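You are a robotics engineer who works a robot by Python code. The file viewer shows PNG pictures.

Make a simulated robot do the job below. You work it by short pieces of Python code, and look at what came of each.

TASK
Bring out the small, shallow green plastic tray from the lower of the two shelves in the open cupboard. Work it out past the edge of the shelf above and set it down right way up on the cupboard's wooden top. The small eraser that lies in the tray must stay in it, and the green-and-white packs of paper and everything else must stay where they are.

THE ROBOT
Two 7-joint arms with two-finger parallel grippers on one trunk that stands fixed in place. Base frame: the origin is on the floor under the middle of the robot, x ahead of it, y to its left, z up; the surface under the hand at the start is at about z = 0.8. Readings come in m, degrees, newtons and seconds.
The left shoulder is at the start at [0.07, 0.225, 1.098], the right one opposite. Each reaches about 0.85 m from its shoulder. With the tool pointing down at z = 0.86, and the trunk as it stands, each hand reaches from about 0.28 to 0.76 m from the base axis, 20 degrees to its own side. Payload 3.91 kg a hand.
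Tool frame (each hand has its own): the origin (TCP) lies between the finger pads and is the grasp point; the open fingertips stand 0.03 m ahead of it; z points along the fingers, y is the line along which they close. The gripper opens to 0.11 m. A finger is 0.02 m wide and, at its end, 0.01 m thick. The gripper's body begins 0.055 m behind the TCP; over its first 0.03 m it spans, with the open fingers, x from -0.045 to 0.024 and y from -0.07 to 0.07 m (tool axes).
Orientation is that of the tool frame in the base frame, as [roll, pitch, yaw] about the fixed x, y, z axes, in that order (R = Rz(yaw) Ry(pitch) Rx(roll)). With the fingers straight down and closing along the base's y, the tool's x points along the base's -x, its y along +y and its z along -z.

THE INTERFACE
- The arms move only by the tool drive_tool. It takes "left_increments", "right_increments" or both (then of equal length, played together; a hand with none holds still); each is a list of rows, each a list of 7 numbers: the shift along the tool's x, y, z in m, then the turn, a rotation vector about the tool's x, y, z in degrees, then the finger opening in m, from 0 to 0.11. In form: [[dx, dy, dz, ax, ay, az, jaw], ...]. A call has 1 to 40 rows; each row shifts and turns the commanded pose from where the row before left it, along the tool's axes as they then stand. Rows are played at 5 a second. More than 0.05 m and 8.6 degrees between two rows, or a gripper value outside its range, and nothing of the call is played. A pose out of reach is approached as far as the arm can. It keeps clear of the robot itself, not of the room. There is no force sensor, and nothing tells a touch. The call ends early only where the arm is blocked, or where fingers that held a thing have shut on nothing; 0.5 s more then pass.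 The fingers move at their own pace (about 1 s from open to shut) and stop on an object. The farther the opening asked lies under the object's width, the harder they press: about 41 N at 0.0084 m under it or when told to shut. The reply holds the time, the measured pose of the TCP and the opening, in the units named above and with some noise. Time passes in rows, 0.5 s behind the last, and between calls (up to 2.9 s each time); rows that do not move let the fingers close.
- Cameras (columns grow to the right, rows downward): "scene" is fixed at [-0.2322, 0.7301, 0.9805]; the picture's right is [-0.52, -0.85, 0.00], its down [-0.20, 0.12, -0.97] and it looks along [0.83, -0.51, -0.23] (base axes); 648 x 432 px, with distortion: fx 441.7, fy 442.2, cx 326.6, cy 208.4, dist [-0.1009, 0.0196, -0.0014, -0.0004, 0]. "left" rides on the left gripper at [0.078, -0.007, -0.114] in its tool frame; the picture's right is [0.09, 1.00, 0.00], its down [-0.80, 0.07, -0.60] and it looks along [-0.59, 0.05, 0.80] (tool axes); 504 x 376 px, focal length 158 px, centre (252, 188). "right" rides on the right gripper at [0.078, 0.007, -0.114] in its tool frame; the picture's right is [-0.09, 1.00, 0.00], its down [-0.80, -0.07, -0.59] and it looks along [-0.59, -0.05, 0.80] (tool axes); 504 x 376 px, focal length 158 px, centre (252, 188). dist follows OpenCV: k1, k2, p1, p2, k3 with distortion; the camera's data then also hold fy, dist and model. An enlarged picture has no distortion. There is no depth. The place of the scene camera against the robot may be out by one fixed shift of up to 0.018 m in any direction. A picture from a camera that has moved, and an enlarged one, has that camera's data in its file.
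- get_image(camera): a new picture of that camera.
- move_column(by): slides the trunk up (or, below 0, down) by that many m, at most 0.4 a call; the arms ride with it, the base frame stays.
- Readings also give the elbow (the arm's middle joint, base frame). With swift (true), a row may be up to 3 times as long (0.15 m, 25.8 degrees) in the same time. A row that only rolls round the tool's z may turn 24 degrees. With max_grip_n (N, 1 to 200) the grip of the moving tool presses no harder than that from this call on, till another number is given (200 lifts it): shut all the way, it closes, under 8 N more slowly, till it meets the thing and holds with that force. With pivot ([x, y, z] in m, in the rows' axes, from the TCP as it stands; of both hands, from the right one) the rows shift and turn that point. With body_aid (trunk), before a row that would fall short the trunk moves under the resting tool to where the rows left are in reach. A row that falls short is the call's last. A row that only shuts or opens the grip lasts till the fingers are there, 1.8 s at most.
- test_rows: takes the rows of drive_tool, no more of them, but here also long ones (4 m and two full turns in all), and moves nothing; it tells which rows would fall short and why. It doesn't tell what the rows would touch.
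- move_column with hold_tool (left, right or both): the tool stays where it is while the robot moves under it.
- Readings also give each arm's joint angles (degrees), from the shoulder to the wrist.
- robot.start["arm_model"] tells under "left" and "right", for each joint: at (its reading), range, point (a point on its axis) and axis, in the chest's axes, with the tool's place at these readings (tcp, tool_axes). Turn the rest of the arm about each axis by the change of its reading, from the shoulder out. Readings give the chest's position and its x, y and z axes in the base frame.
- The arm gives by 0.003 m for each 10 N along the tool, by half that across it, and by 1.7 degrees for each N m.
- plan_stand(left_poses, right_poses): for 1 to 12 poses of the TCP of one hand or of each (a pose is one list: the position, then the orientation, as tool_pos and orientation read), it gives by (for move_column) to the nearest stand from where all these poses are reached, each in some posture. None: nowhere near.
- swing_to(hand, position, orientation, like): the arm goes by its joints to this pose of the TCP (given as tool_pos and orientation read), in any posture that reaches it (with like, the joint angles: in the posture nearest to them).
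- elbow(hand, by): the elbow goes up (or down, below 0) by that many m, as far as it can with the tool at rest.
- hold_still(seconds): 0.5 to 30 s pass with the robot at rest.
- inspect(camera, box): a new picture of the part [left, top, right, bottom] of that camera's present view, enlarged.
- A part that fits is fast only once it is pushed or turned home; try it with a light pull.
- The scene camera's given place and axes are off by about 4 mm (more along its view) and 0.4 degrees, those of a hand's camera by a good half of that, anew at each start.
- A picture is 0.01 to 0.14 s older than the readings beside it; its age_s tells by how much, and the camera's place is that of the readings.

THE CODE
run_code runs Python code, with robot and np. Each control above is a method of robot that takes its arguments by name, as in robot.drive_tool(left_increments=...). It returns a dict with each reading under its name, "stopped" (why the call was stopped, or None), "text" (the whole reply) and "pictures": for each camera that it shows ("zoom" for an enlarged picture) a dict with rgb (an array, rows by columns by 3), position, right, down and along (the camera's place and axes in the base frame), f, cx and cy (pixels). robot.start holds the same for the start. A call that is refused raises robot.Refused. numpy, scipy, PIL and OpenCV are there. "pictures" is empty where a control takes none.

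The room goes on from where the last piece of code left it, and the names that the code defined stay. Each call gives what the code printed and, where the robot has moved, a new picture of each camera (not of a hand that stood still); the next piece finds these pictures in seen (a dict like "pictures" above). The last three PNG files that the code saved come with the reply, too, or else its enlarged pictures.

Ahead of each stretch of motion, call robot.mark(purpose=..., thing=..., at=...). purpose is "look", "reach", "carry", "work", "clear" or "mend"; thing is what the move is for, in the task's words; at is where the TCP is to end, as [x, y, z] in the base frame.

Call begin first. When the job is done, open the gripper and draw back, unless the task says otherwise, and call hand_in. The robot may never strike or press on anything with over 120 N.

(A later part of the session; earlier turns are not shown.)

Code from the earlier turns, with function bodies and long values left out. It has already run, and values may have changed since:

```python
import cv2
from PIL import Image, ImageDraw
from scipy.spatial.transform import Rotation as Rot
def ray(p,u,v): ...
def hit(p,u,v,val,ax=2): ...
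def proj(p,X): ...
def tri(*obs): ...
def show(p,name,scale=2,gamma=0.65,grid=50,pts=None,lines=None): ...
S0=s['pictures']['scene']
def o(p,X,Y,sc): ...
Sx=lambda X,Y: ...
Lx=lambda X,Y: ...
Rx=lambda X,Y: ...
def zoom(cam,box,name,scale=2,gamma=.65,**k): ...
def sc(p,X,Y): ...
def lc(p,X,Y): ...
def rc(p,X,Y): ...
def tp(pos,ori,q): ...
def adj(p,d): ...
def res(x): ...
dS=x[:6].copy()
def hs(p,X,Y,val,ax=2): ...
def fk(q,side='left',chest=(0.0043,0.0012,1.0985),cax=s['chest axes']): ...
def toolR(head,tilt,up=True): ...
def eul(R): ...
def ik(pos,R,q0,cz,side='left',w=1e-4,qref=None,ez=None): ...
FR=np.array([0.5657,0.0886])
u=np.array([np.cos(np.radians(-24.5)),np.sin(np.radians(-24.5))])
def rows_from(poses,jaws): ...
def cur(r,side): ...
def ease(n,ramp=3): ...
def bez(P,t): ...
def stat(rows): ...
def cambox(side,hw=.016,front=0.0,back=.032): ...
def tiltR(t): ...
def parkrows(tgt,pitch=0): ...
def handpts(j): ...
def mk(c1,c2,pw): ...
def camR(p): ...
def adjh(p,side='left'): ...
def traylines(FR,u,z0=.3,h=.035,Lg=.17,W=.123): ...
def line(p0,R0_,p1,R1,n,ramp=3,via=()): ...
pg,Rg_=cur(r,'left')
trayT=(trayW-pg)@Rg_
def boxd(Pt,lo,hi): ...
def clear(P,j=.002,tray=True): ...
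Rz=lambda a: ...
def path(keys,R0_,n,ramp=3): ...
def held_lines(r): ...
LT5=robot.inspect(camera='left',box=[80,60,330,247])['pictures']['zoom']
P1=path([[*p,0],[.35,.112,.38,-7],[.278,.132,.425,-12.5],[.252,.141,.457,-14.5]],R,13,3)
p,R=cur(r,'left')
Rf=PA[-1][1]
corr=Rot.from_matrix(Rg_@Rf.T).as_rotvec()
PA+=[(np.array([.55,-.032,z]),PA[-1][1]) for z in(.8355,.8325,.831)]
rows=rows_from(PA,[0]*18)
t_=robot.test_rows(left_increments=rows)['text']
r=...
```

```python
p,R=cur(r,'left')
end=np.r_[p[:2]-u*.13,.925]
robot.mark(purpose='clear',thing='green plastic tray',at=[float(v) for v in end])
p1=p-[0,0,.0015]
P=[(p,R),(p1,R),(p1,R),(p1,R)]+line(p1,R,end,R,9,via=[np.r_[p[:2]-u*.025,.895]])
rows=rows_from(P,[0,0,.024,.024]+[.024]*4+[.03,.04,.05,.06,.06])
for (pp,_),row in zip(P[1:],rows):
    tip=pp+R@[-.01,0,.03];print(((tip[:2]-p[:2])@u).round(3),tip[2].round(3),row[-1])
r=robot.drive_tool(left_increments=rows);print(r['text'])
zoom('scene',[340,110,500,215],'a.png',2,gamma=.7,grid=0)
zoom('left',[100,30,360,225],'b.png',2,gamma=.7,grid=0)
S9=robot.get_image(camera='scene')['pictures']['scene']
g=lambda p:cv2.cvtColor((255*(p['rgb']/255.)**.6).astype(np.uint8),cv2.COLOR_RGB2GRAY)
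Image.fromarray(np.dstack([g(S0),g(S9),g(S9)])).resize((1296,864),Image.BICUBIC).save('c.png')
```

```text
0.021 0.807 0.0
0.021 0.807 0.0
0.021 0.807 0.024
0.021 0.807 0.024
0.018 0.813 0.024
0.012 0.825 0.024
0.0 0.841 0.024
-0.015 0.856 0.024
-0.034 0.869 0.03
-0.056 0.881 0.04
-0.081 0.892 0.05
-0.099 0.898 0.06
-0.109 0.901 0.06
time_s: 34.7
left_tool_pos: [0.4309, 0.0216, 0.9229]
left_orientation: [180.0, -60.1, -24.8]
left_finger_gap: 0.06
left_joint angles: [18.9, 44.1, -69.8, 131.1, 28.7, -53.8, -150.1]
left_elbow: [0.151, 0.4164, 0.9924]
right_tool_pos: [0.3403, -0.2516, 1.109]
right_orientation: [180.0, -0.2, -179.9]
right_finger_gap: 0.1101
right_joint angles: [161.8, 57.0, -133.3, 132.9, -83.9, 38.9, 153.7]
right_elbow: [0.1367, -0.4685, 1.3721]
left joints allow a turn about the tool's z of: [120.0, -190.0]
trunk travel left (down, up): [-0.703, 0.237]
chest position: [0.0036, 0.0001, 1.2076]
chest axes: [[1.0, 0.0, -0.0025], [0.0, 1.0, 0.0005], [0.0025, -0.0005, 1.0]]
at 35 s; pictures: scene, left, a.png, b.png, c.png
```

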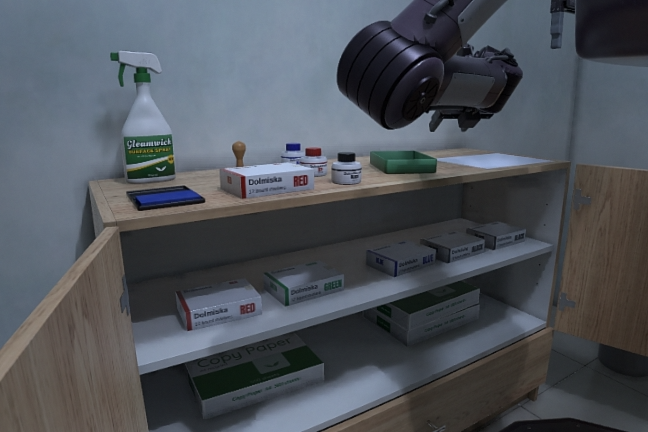

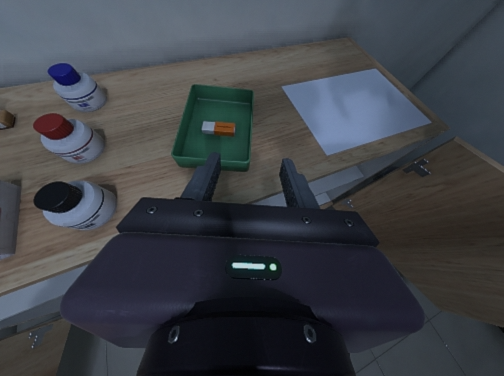

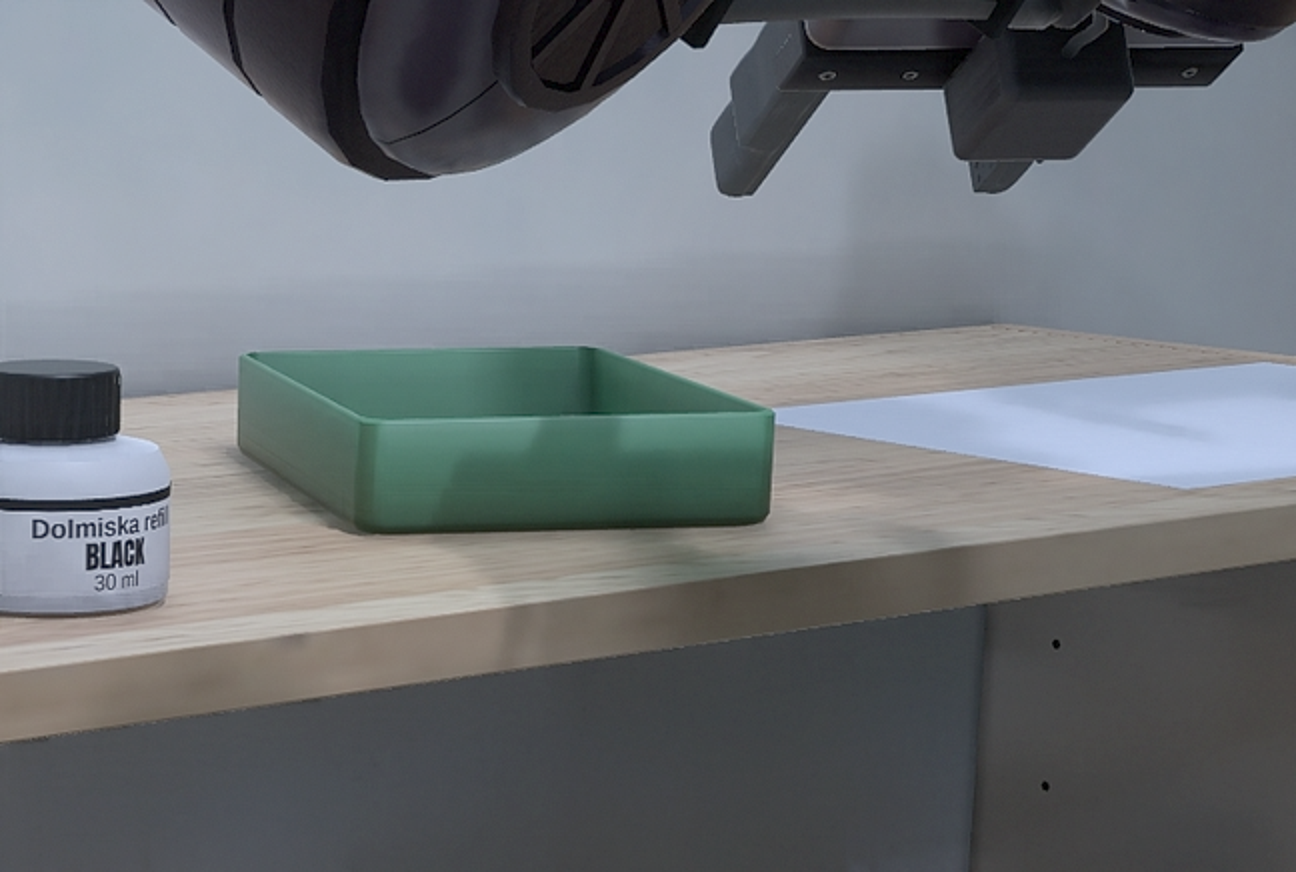

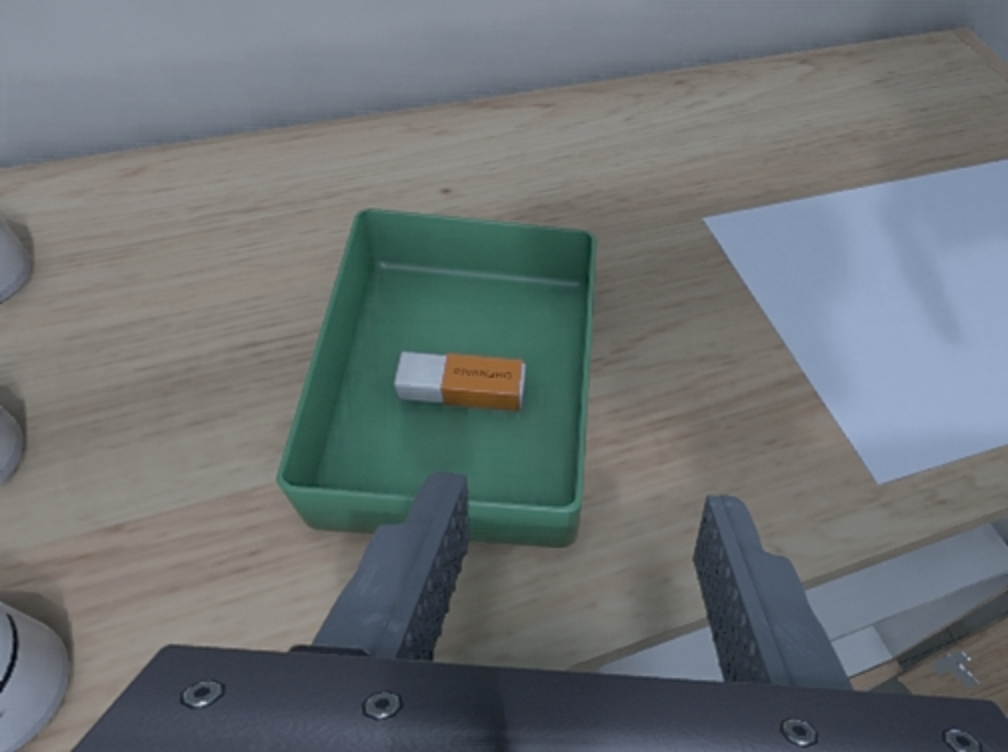

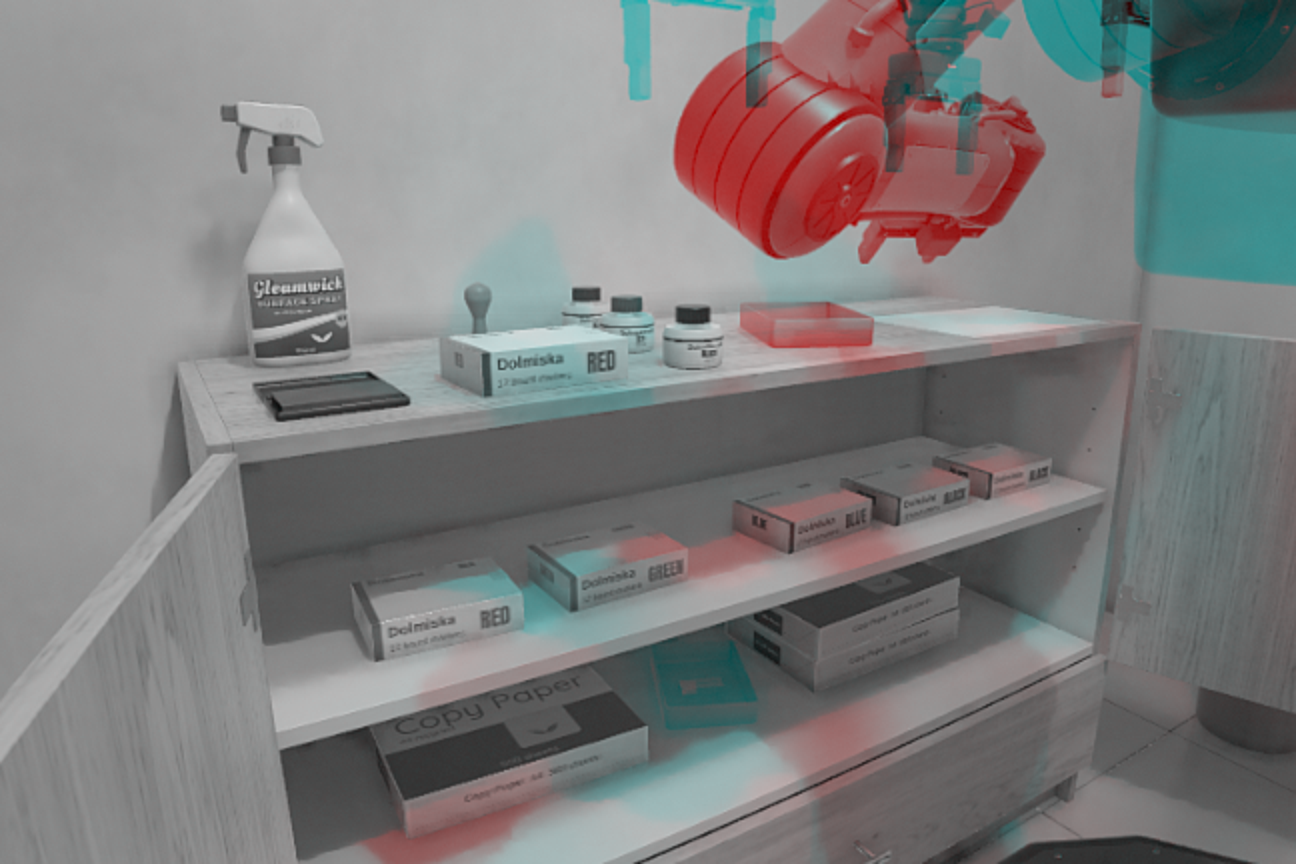

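Request:
hand_in()

```text
Handed in.
```

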